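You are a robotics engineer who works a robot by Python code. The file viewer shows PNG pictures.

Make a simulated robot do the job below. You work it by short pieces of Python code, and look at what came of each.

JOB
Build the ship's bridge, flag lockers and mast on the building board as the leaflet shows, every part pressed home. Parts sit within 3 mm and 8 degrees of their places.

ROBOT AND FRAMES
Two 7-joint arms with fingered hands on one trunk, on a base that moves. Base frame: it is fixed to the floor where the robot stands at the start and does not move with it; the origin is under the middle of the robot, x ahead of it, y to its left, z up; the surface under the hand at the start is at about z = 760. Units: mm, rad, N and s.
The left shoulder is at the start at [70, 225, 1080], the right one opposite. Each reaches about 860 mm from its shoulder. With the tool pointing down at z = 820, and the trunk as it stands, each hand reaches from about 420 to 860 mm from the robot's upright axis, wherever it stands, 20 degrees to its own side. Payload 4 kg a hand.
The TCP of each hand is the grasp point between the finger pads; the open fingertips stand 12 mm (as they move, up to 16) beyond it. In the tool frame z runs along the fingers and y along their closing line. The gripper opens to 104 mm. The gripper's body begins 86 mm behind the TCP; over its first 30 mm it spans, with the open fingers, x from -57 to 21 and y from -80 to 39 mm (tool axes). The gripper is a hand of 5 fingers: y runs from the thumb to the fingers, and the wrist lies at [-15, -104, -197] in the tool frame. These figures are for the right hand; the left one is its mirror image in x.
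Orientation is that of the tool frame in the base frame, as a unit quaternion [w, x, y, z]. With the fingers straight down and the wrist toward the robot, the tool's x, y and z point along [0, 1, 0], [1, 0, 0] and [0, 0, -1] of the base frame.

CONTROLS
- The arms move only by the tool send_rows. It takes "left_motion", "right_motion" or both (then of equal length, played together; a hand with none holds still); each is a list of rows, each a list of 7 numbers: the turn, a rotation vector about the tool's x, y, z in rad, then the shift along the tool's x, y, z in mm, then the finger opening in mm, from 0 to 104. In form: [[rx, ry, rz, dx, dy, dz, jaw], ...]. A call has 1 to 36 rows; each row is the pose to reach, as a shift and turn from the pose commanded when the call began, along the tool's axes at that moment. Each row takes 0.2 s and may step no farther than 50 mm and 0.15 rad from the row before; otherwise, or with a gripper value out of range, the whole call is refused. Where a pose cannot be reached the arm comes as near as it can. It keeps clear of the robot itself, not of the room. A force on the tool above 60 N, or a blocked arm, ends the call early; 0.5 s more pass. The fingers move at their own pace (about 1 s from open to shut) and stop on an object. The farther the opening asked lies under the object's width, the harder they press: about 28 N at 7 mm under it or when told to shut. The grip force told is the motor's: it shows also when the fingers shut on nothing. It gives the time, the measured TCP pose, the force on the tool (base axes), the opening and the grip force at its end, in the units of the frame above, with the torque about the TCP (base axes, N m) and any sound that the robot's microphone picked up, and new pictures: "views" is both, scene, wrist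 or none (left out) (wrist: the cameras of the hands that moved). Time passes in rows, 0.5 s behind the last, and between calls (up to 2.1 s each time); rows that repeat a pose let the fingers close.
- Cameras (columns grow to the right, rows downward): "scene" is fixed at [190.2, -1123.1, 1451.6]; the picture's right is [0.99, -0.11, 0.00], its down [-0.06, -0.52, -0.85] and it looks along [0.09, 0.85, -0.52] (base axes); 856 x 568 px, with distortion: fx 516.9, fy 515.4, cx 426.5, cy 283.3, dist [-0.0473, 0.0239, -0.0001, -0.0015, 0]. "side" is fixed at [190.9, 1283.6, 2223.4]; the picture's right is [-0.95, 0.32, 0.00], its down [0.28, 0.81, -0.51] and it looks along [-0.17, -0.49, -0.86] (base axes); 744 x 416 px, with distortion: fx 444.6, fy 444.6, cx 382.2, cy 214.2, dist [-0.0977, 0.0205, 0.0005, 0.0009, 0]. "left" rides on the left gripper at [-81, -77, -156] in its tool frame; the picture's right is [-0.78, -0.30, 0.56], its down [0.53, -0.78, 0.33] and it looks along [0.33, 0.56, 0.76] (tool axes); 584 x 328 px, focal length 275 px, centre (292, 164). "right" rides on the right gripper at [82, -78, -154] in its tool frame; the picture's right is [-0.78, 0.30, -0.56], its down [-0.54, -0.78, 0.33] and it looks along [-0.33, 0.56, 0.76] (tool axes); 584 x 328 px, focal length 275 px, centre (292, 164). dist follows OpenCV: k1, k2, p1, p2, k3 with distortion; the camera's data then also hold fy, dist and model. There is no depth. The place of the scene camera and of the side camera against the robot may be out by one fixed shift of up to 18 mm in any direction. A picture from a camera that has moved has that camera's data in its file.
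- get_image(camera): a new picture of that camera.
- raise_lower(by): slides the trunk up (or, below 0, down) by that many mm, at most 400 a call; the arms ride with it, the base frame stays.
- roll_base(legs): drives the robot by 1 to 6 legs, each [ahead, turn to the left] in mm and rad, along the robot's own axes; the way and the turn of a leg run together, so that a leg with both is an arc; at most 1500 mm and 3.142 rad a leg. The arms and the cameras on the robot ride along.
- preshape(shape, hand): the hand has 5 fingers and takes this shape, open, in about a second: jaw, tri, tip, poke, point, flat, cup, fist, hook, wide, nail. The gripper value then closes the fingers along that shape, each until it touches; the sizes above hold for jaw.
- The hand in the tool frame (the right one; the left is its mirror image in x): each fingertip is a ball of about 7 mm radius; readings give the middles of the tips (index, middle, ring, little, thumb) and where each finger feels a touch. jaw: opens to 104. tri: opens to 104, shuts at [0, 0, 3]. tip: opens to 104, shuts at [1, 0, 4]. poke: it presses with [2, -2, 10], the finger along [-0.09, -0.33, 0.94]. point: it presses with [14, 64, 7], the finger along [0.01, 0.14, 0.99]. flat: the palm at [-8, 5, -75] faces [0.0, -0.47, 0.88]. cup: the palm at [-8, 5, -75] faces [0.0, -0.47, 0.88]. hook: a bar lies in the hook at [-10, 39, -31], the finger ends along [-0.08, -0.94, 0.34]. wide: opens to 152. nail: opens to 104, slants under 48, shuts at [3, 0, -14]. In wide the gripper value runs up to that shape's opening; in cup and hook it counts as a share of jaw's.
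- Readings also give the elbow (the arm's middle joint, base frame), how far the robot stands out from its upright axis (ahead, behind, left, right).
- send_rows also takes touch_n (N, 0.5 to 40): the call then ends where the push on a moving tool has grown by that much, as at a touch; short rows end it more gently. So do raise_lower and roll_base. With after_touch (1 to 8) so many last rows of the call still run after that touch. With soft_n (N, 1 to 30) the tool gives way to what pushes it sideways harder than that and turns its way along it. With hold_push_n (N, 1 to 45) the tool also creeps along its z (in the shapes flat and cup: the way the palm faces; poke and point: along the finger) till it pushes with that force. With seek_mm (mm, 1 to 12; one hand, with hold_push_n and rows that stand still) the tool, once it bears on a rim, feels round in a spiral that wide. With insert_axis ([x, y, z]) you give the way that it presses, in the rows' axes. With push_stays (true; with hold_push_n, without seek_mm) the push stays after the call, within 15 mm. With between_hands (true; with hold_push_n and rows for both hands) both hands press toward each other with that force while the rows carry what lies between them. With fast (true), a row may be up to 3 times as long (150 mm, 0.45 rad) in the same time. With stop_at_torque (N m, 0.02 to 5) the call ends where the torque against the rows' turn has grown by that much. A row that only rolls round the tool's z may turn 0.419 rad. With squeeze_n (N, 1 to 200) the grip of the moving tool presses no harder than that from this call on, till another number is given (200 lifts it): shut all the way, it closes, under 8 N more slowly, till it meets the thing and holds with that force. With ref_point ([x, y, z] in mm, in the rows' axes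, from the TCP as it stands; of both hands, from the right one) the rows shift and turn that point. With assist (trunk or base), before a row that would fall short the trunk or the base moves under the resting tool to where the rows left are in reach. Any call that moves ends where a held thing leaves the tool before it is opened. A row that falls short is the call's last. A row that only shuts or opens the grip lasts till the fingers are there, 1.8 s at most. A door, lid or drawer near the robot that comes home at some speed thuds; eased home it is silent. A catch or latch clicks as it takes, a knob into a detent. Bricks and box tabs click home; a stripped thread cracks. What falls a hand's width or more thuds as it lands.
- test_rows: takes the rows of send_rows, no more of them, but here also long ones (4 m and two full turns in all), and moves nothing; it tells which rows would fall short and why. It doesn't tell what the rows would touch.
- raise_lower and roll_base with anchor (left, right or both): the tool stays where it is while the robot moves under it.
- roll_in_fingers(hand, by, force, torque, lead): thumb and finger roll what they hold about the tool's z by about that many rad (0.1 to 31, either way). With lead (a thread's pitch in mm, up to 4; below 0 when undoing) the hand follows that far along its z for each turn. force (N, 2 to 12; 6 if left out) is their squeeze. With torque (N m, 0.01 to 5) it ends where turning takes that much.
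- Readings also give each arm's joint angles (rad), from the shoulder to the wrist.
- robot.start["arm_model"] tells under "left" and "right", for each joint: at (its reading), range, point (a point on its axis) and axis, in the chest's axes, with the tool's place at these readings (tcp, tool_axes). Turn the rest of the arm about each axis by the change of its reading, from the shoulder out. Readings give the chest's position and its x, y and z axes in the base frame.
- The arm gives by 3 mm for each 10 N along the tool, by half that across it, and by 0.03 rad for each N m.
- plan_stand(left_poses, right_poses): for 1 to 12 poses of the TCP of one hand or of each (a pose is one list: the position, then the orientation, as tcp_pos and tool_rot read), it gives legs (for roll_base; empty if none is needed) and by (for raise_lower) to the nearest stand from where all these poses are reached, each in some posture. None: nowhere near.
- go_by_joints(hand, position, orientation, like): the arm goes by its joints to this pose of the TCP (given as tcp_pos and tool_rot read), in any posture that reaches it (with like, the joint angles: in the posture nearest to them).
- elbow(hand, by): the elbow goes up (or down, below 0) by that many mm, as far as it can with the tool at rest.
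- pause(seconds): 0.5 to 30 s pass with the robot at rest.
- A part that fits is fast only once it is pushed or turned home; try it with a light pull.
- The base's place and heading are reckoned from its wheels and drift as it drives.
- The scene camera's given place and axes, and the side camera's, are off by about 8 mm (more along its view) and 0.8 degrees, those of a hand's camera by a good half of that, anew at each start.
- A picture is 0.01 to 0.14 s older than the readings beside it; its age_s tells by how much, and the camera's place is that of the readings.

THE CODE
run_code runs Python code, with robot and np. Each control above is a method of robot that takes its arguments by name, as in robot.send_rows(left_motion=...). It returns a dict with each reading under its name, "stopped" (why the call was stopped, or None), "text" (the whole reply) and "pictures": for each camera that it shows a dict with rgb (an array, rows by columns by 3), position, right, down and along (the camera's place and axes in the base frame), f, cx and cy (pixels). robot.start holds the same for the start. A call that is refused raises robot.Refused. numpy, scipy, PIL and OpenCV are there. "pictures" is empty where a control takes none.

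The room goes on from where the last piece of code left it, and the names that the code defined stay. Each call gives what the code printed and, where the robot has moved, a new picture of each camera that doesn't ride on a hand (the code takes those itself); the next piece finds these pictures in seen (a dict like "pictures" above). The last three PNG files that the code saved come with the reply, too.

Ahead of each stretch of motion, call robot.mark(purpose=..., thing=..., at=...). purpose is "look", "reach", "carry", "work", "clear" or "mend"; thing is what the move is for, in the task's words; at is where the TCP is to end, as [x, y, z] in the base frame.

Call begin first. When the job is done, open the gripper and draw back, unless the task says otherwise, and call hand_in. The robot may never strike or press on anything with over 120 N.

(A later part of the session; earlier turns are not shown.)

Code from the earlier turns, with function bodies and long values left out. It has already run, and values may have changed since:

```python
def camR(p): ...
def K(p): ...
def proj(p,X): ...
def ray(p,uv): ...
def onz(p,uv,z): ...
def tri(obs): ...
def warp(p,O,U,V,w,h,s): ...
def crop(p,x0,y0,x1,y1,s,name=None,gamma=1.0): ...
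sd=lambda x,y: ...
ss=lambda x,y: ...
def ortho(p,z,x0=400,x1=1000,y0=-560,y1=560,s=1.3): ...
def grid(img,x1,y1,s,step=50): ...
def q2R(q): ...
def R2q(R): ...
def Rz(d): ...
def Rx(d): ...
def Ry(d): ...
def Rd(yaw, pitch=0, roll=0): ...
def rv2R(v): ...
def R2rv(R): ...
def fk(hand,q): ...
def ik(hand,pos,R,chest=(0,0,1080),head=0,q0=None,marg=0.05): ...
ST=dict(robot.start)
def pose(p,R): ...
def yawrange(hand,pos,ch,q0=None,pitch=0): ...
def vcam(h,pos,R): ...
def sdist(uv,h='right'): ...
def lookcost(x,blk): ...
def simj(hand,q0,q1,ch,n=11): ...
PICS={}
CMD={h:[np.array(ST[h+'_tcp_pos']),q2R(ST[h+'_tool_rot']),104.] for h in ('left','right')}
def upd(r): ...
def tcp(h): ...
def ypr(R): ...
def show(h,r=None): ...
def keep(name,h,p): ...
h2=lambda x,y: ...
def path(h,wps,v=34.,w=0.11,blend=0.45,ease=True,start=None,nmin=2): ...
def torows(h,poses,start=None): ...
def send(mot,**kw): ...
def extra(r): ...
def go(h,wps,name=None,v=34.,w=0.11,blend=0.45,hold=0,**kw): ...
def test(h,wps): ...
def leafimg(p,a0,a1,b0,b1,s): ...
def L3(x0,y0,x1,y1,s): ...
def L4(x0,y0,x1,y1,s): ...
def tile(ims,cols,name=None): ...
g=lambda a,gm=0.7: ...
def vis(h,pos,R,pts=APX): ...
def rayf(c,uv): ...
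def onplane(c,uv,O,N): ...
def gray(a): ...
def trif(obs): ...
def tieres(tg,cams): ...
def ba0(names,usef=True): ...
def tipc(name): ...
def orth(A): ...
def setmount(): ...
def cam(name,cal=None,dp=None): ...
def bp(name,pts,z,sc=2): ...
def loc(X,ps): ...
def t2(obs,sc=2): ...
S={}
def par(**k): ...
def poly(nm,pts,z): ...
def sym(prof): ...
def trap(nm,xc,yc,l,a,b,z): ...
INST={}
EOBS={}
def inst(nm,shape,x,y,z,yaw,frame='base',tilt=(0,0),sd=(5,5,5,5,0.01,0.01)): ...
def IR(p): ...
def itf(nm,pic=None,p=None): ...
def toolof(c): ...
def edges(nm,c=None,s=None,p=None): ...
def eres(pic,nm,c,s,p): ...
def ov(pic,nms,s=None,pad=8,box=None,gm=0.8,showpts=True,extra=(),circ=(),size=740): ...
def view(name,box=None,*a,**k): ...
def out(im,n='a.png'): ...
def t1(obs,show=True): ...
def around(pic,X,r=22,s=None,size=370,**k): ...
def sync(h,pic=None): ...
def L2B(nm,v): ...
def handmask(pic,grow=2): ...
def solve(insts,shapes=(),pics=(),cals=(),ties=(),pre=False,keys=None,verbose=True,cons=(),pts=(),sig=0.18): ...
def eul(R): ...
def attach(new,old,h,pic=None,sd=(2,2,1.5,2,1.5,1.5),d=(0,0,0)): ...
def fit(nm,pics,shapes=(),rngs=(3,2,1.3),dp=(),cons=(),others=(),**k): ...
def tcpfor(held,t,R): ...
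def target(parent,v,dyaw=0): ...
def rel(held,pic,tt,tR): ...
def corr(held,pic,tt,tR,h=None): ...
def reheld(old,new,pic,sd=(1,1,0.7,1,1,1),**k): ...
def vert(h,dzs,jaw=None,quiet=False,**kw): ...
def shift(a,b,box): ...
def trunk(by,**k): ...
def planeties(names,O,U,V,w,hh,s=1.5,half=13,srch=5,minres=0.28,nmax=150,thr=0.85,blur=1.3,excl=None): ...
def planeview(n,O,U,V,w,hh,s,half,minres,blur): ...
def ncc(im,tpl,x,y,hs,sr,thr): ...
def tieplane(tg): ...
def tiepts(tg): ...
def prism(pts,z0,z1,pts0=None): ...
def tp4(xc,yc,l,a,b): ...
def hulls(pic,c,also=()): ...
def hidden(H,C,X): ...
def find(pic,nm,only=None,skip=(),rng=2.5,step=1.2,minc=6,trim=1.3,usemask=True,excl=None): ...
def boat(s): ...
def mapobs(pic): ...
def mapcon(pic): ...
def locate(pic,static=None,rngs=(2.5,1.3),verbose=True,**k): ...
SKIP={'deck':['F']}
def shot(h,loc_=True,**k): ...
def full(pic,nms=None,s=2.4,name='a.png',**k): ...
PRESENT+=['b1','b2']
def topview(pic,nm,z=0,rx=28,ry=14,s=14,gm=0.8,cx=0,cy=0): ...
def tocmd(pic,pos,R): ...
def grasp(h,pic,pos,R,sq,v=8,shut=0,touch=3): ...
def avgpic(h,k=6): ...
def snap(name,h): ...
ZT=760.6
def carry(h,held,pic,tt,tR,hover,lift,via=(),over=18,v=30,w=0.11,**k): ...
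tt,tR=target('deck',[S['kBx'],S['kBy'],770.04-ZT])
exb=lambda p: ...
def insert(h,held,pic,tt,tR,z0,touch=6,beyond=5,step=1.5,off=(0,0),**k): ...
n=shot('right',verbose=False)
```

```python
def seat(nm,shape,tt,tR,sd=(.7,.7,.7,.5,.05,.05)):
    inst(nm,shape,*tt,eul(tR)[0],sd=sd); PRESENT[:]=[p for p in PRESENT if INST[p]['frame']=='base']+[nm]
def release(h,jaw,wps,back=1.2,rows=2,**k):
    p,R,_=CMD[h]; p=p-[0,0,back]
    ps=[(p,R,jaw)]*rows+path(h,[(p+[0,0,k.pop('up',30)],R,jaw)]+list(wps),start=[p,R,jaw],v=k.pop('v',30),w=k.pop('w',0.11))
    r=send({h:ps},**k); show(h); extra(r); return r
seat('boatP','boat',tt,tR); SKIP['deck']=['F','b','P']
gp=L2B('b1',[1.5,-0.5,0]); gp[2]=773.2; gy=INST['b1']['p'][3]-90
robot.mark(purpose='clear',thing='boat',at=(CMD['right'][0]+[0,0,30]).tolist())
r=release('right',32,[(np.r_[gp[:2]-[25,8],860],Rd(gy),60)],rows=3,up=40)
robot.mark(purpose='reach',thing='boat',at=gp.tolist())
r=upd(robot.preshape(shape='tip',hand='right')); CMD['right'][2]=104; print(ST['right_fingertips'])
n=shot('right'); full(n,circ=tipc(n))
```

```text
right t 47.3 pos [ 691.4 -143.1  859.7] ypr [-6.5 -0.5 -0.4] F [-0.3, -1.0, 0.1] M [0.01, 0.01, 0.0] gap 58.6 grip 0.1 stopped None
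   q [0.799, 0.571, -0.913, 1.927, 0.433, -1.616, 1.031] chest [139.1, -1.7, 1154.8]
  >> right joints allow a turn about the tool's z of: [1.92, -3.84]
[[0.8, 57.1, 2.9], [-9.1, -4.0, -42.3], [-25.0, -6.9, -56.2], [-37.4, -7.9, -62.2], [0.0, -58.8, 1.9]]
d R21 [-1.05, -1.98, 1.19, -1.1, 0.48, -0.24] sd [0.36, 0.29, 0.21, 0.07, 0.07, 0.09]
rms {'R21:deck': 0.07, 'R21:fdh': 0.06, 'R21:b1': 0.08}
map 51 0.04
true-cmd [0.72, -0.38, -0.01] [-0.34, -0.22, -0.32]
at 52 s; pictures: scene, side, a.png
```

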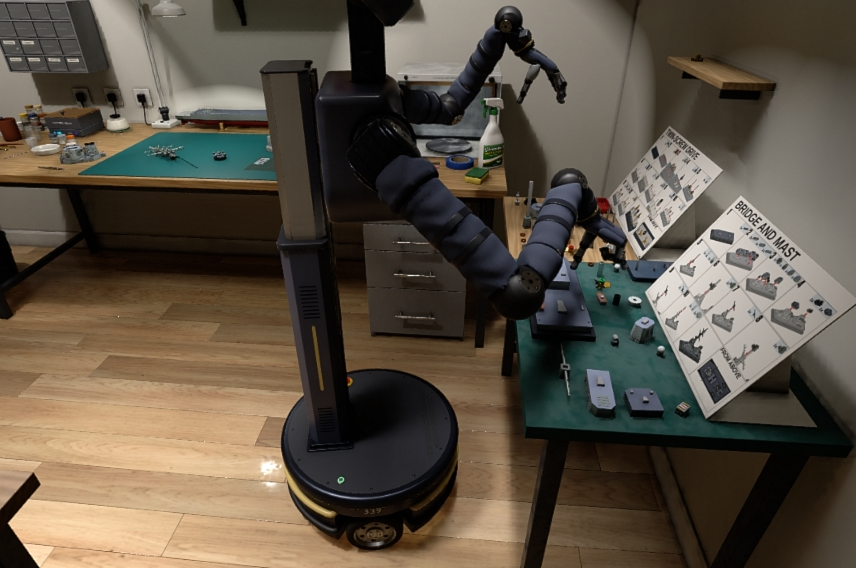

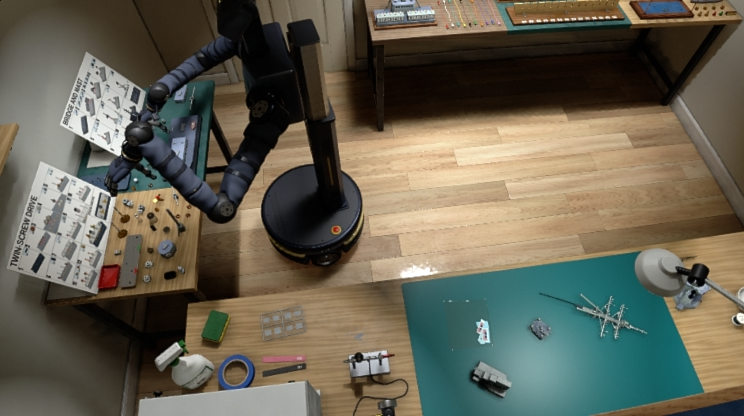

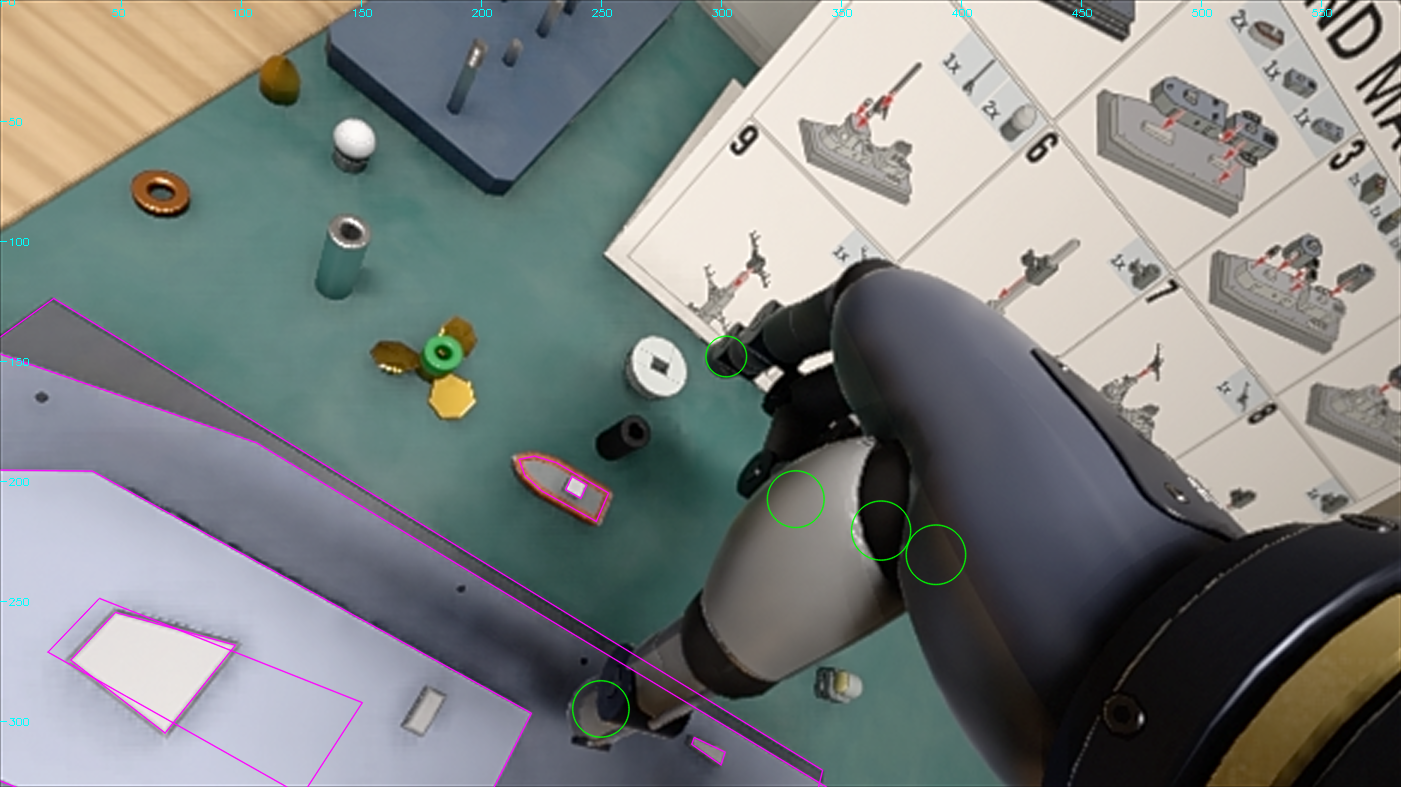

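```python
X=t1({'R16':(208.5,146),'R21':(264.5,180.5),'R6':h2(627,222)}); print(loc(X,INST['b1']['p']))
gp=L2B('b1',[2.5,1.0,0]); gp[2]=773.0
sync('right',n)
go('right',[(gp+[0,0,55],Rd(gy),40),(gp+[0,0,24],Rd(gy),27)],v=26)
print(ST['right_fingertips']); n=shot('right'); full(n,circ=tipc(n))
```

```text
[ 742.8 -155.2  784.6] err 0.78
[[-16.  -30.7  14.4]]
right t 55.2 pos [ 713.2 -131.8  796.1] ypr [-6.   0.1  0.2] F [-0.7, -0.1, 0.0] M [0.0, 0.0, 0.0] gap 29.8 grip 4.4 stopped None
   q [0.731, 0.52, -0.96, 1.763, 0.335, -1.433, 1.026] chest [139.0, -1.8, 1154.8]
  >> right joints allow a turn about the tool's z of: [2.269, -3.491]
[[-0.6, 20.2, 4.4], [-8.5, -4.8, -47.3], [-25.0, -6.9, -56.2], [-37.4, -7.9, -62.2], [0.3, -22.5, 3.5]]
d R22 [0.93, -1.34, 2.1, -0.8, -1.0, 0.65] sd [0.44, 0.32, 0.28, 0.07, 0.06, 0.1]
rms {'R22:deck': 0.14, 'R22:fdh': 0.07, 'R22:b1': 0.12}
map 31 0.06
true-cmd [-1.3, 0.1, -0.18] [0.14, 0.03, 0.09]
at 55 s; pictures: scene, side, a.png
```

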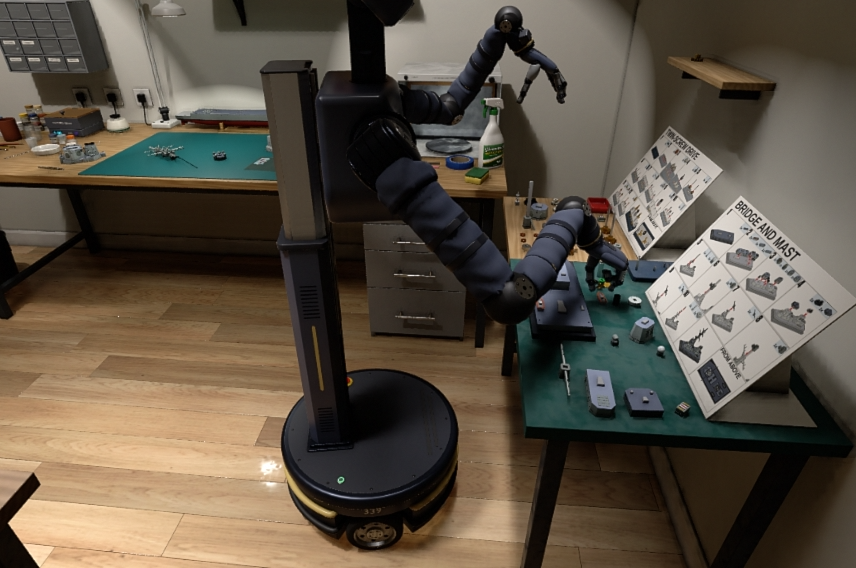

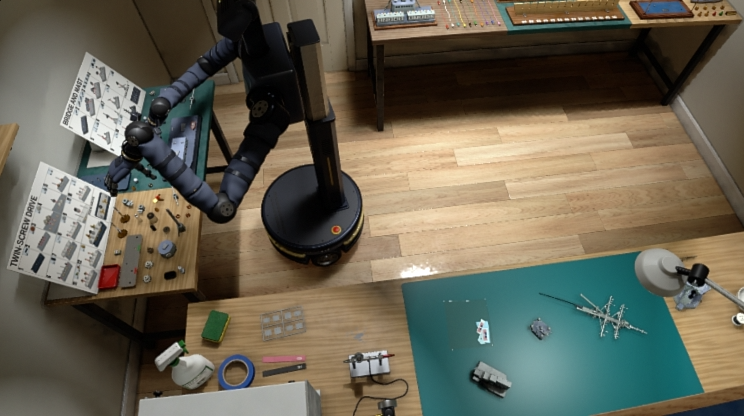

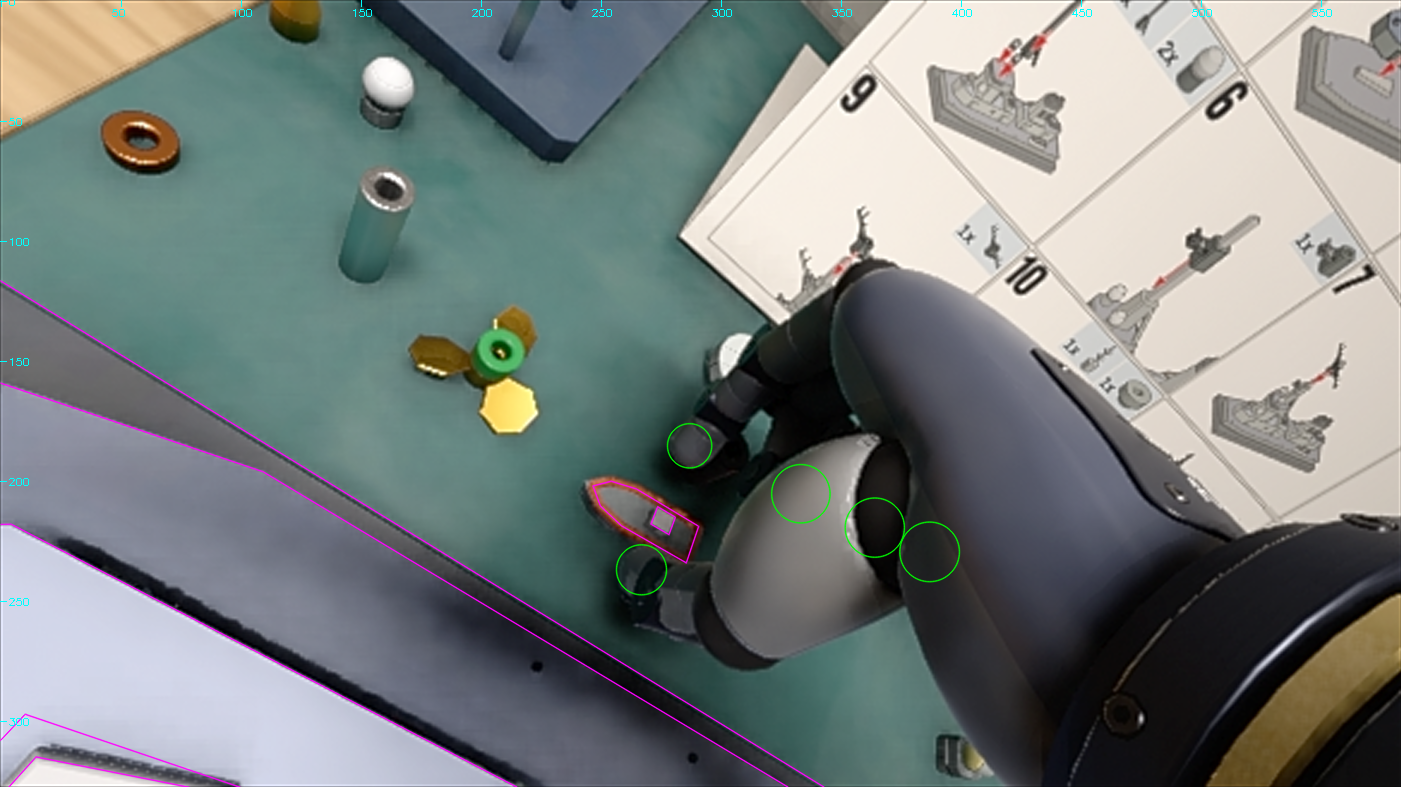

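```python
grasp('right',n,gp,Rd(gy),16)
PRESENT.remove('b1'); n=shot('right'); attach('bH','b1','right',n,sd=(2,2,.4,4,.7,.7)); fit('bH',[n]); t,R=itf('bH',cam(n)); print(t,eul(R))
tile([ov(n,['bH'],pad=15,gm=0.45),topview(n,'bH',0,gm=0.45,s=13)],2,'a.png')
```

```text
right t 58.3 pos [ 715.4 -132.4  775.2] ypr [-6.   0.3  0.3] F [-1.5, -0.2, 8.0] M [-0.02, 0.06, 0.05] gap 11.7 grip 15.6 stopped None
   q [0.721, 0.517, -0.991, 1.719, 0.314, -1.377, 1.047] chest [138.4, -0.1, 1153.2]
  >> right joints allow a turn about the tool's z of: [1.047, -2.967]
tips [[7.3, 8.6, 3.5], [-9.2, -4.0, -51.8], [-24.7, -6.6, -59.4], [-34.6, -7.7, -67.1], [-1.1, -10.5, 1.3]] touch [[5.7, 3.9, 3.7], None, None, None, [-1.0, -7.4, 5.2]]
d R23 [0.13, -1.72, 2.2, -1.1, -0.09, -0.94] sd [0.65, 0.55, 0.37, 0.08, 0.13, 0.18]
rms {'R23:deck': 0.08, 'R23:fdh': 0.14}
map 26 0.05
true-cmd [-0.45, 0.73, 1.42] [0.3, 0.33, 0.27]
i bH [-0.33, -1.44, -4.02, 104.61, 0.74, -1.1] sd [0.17, 0.18, 0.35, 0.29, 0.58, 0.65]
rms {'R23:bH': 0.18}
[ 713.7 -134.2  770.6] [98.7  0.6 -1.4]
at 58 s; pictures: scene, side, a.png
```

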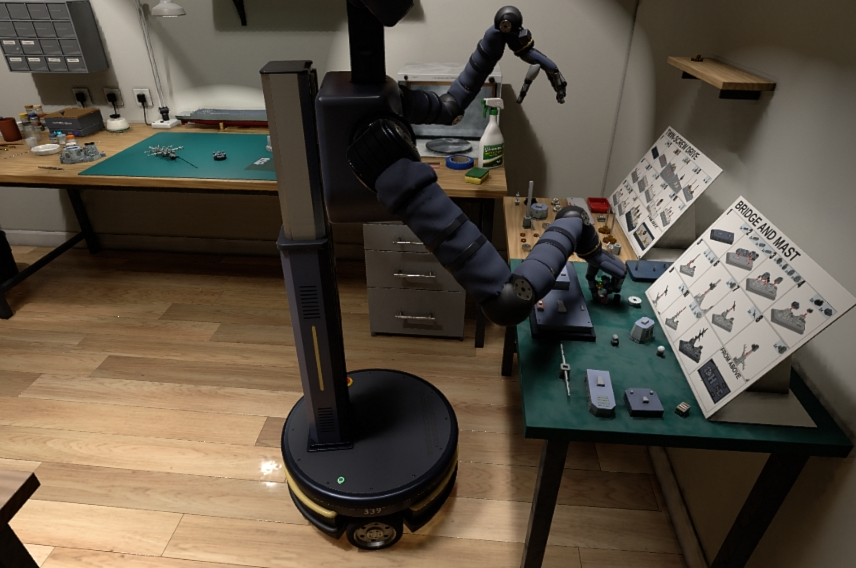

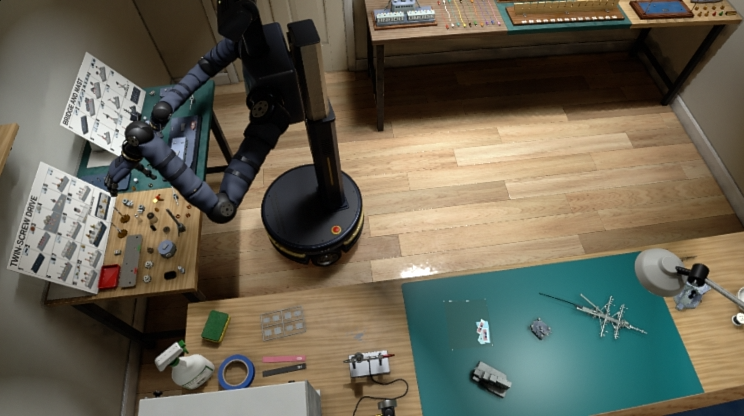

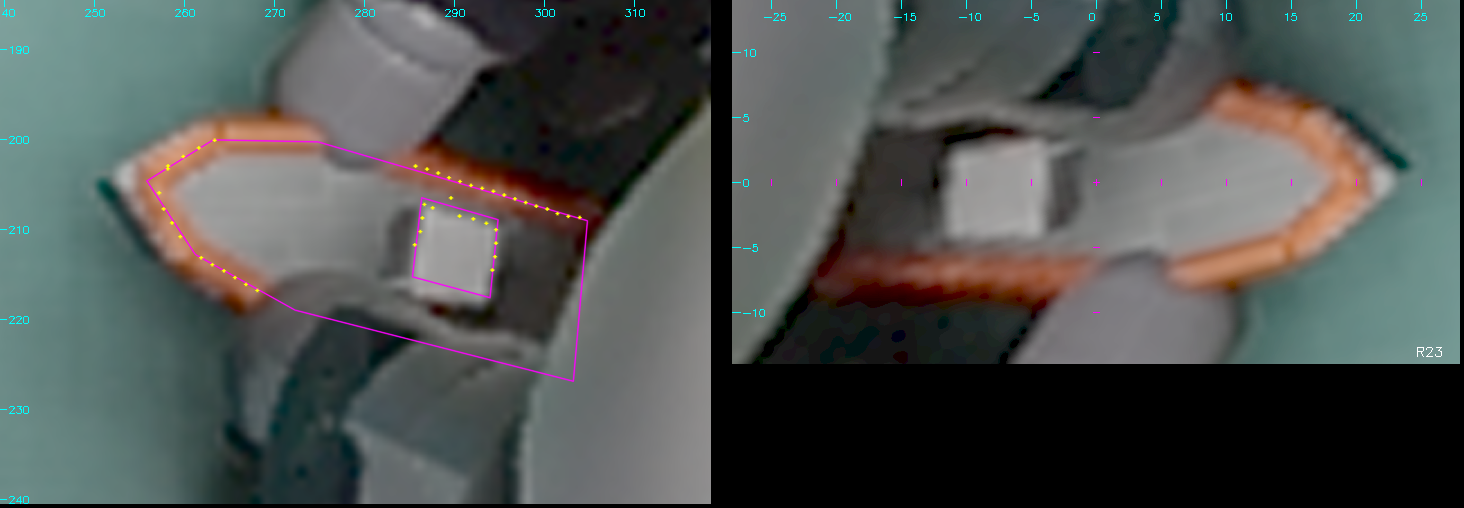

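```python
robot.mark(purpose='mend',thing='boat',at=CMD['right'][0].tolist())
p,R,_=CMD['right']; r=send({'right':[(p,R,27)]}); show('right'); extra(r); print(ST['right_fingertips'],r.get('right_touch'))
n=shot('right'); t,R=itf('bH',cam('R23')); inst('b1b','boat',t[0],t[1],770.2,eul(R)[0]-3,sd=(4,4,.2,10,.01,.01)); 
tile([ov(n,['b1b'],pad=20,gm=0.45),topview(n,'b1b',0,gm=0.45,s=10,rx=36,ry=30)],2,'a.png')
```

```text
right t 60.8 pos [ 715.5 -131.6  776.7] ypr [-6.   0.1  0.2] F [-0.4, -0.6, 0.5] M [-0.01, -0.03, -0.03] gap 29.4 grip 0.0 stopped None
   q [0.726, 0.513, -0.99, 1.717, 0.318, -1.382, 1.044] chest [138.9, -0.2, 1153.1]
  >> right joints allow a turn about the tool's z of: [1.047, -2.967]
[[0.5, 21.2, 3.9], [-7.7, -4.6, -47.8], [-25.7, -7.3, -57.2], [-36.9, -7.9, -63.5], [0.0, -22.7, 3.2]] None
d R24 [-1.11, -2.1, 1.59, -0.17, -0.08, -0.15] sd [0.66, 0.54, 0.37, 0.09, 0.13, 0.18]
rms {'R24:deck': 0.08, 'R24:fdh': 0.12}
map 29 0.04
true-cmd [0.79, 1.71, 3.8] [0.3, 0.18, 0.22]
at 61 s; pictures: scene, side, a.png
```

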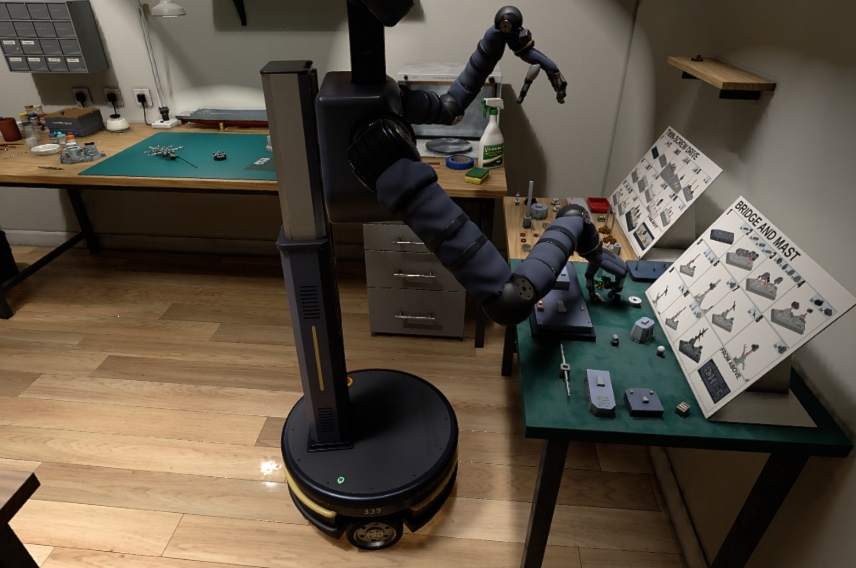

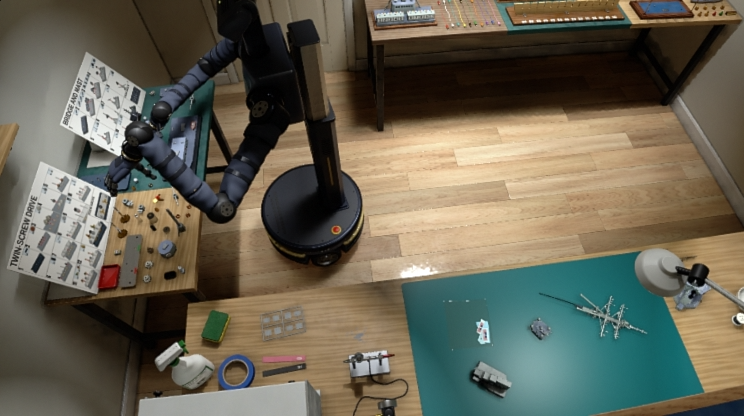

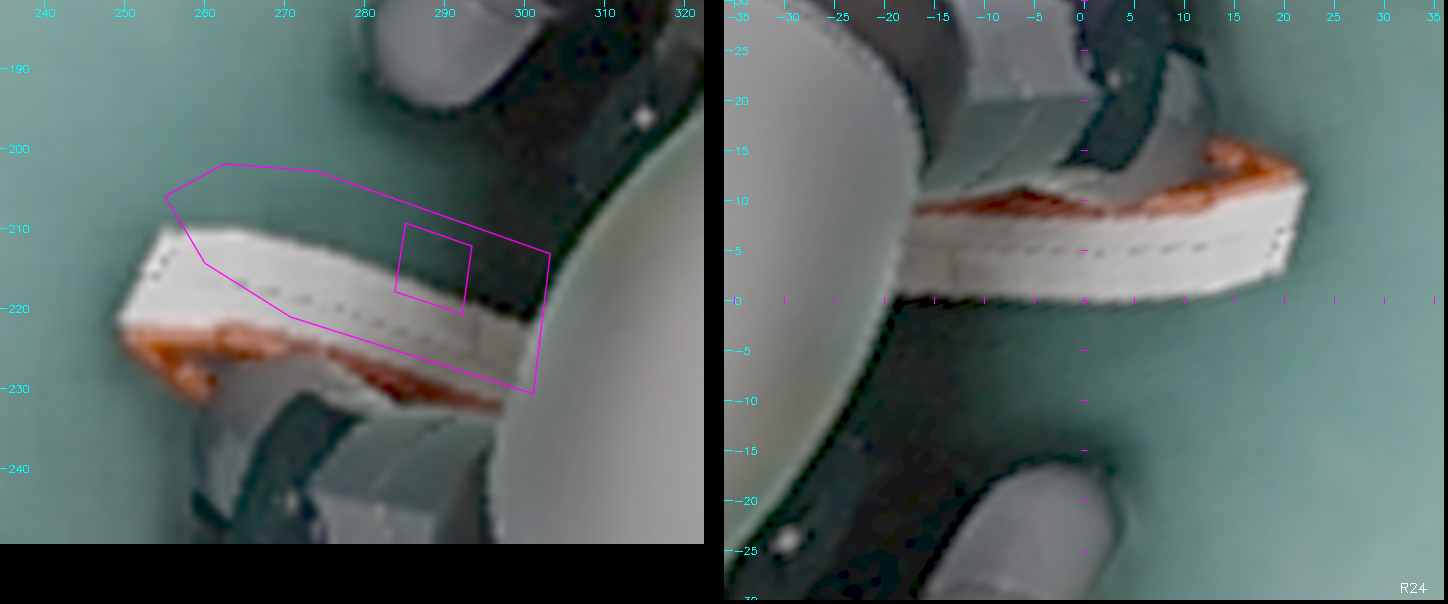

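```python
tp_,tR_=toolof(cam(n)); I=INST['b1b']['p']; print(I)
print('tips in that frame',[loc(tp_+tR_@np.array(t),I)[0] for t in ST['right_fingertips']])
print('spacer',loc([742.8,-155.2,784.6],I))
tile([topview(n,'b1b',6.3,gm=0.5,s=10,rx=36,ry=34),topview(n,'b1b',-2,gm=0.5,s=10,rx=36,ry=34)],2,'a.png')
crop(seen['scene'],575,270,655,330,12,'b.png',0.6)
```

```text
[ 713.7 -134.2  770.2   95.7    0.     0. ]
tips in that frame [array([ -1.6, -22.8,   2.9]), array([-4.5,  4.3, 54.5]), array([-21.6,  10.6,  63.9]), array([-32.5,  13.4,  70.2]), array([ 6.8, 20.3,  3.5])]
spacer [[-23.8 -26.9  14.4]]
at 61 s; pictures: a.png, b.png
```

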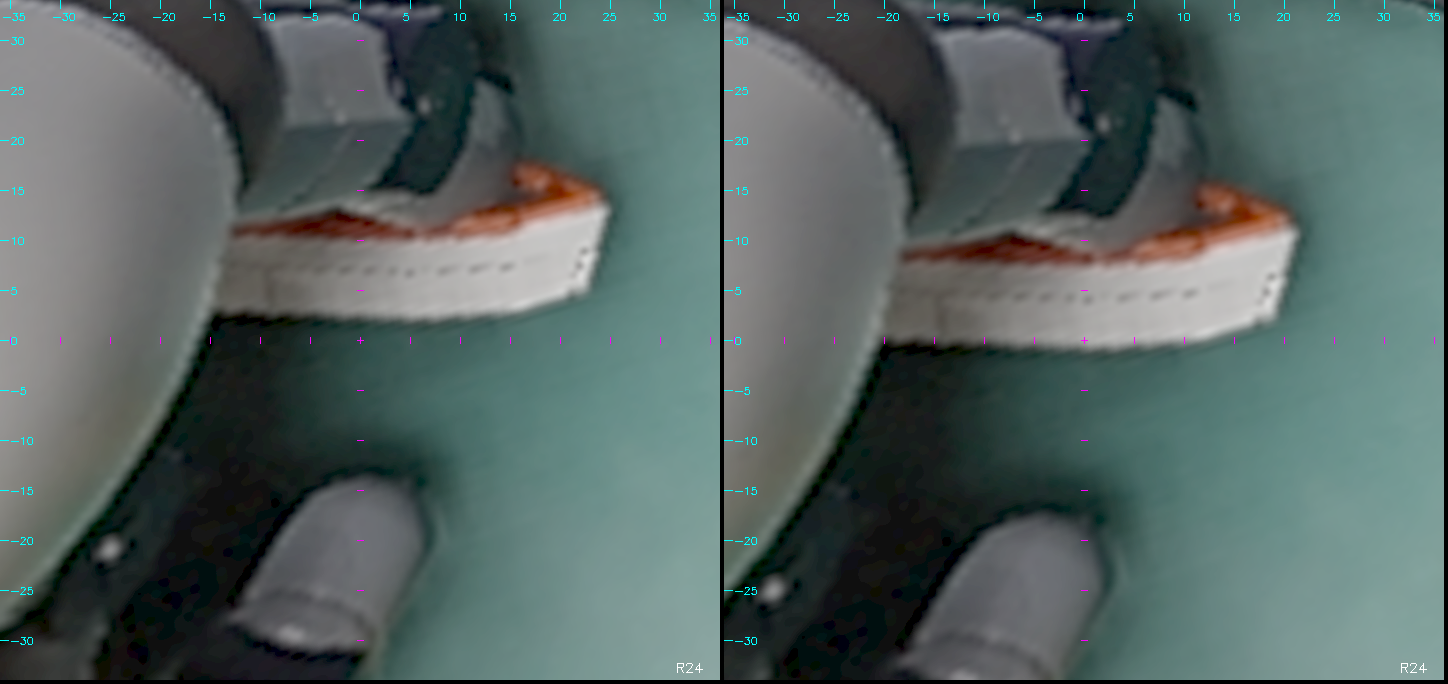

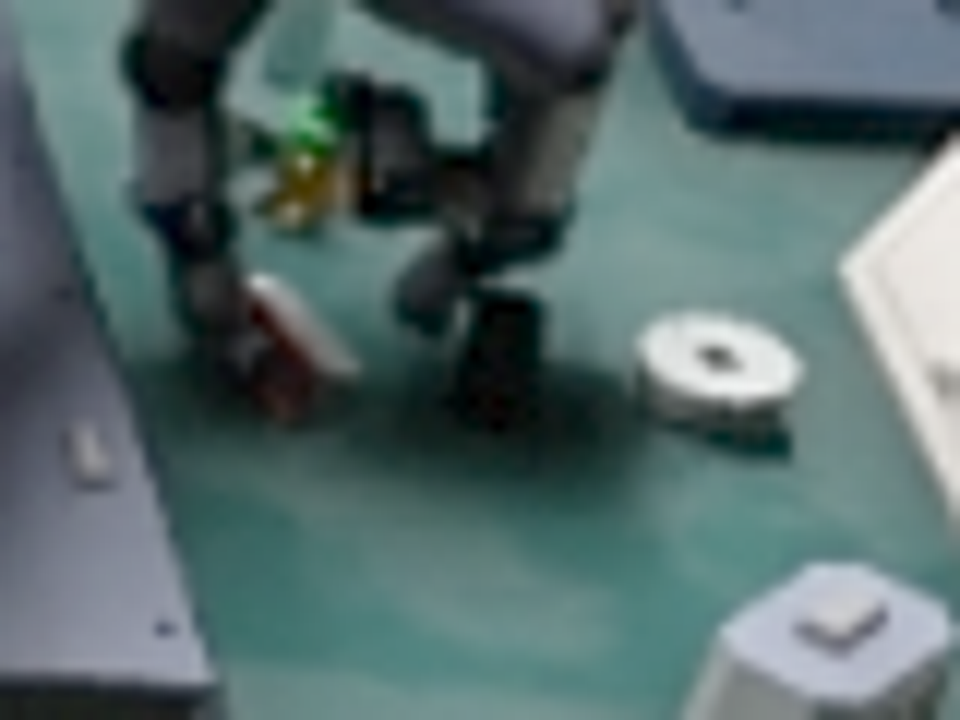

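```python
sync('right',n); p,R,_=CMD['right']; Rl=Rz(95.7)
a=p+Rl@[-2,0,3.8]
robot.mark(purpose='mend',thing='boat',at=(a+Rl@[0,-14.5,0]).tolist())
ps=[(a,R,27)]+[(a+Rl@[0,-d,0],R,27) for d in (2,4.5,7,9.5,12,14.5)]
r=send({'right':ps},touch_n=3); show('right'); extra(r); print(ST['right_fingertips'],r.get('right_touch'))
n=shot('right'); 
tile([topview(n,'b1b',0,gm=0.5,s=10,rx=36,ry=34),view(n,(220,150,340,260),6,gm=0.5)],2,'a.png')
```

```text
right t 62.8 pos [ 729.8 -133.8  777.1] ypr [-6.   0.1  0.2] F [-0.3, 0.1, 0.4] M [0.01, 0.02, 0.0] gap 29.4 grip 0.0 stopped None
   q [0.745, 0.497, -0.983, 1.667, 0.332, -1.361, 1.019] chest [138.6, -0.2, 1153.1]
  >> right joints allow a turn about the tool's z of: [1.222, -2.618]
[[0.5, 21.2, 3.9], [-7.7, -4.6, -47.8], [-25.0, -7.2, -55.7], [-36.1, -7.7, -62.0], [0.0, -22.7, 3.2]] [None, None, None, None, [0.2, -16.8, 7.6]]
d R25 [-1.33, -2.91, 1.72, -1.32, 0.02, -0.31] sd [0.67, 0.53, 0.38, 0.1, 0.14, 0.16]
rms {'R25:deck': 0.15, 'R25:fdh': 0.27}
map 26 0.1
true-cmd [-1.67, -1.5, -3.51] [-0.01, 0.03, -0.04]
at 63 s; pictures: scene, side, a.png
```

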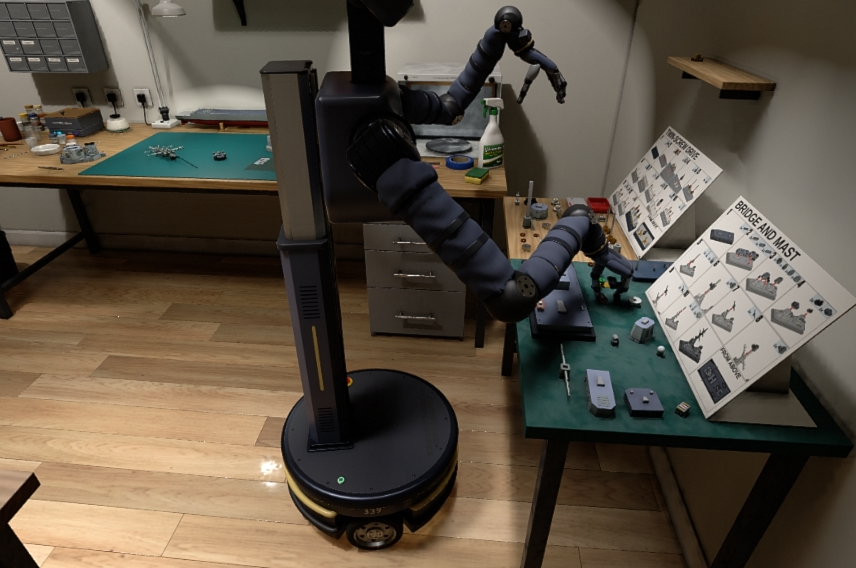

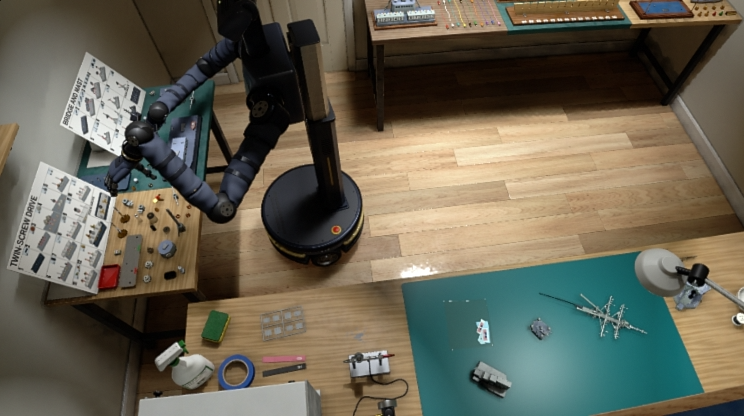

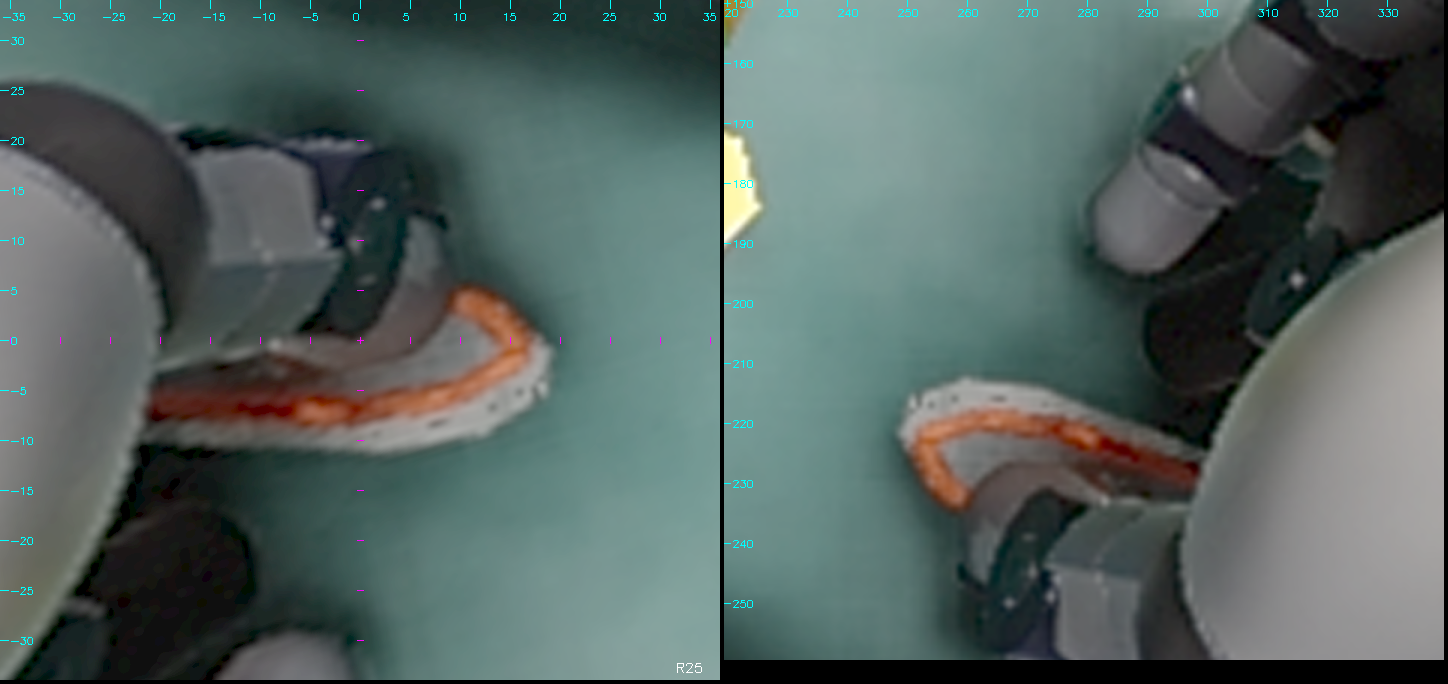

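```python
sync('right',n); p,R,_=CMD['right']
robot.mark(purpose='mend',thing='boat',at=(p+[0,0,20]).tolist())
ps=[(p+[0,0,d],R,27) for d in (1.5,3.5,6,10,15,19,20)]
r=send({'right':ps}); show('right'); extra(r); print(ST['right_fingertips'],r.get('right_touch'))
n=shot('right'); 
tile([topview(n,'b1b',0,gm=0.5,s=10,rx=36,ry=34),view(n,(220,150,340,260),6,gm=0.5)],2,'a.png')
```

```text
right t 64.5 pos [ 729.  -134.   797.2] ypr [-6.   0.1  0.2] F [-0.4, -0.1, -0.4] M [0.01, 0.01, 0.0] gap 28.7 grip 0.0 stopped None
   q [0.764, 0.504, -0.965, 1.703, 0.354, -1.407, 1.009] chest [139.7, -0.7, 1154.1]
  >> right joints allow a turn about the tool's z of: [1.047, -2.793]
[[0.5, 21.2, 3.9], [-7.7, -4.6, -47.8], [-25.0, -7.2, -55.7], [-36.1, -7.7, -62.0], [0.1, -21.1, 2.8]] None
d R26 [-1.29, -2.34, 1.69, -0.92, -0.51, -0.62] sd [0.67, 0.51, 0.36, 0.11, 0.13, 0.17]
rms {'R26:deck': 0.16, 'R26:fdh': 0.33}
map 29 0.09
true-cmd [-0.22, -0.86, -0.45] [0.02, -0.02, 0.02]
at 65 s; pictures: scene, side, a.png
```

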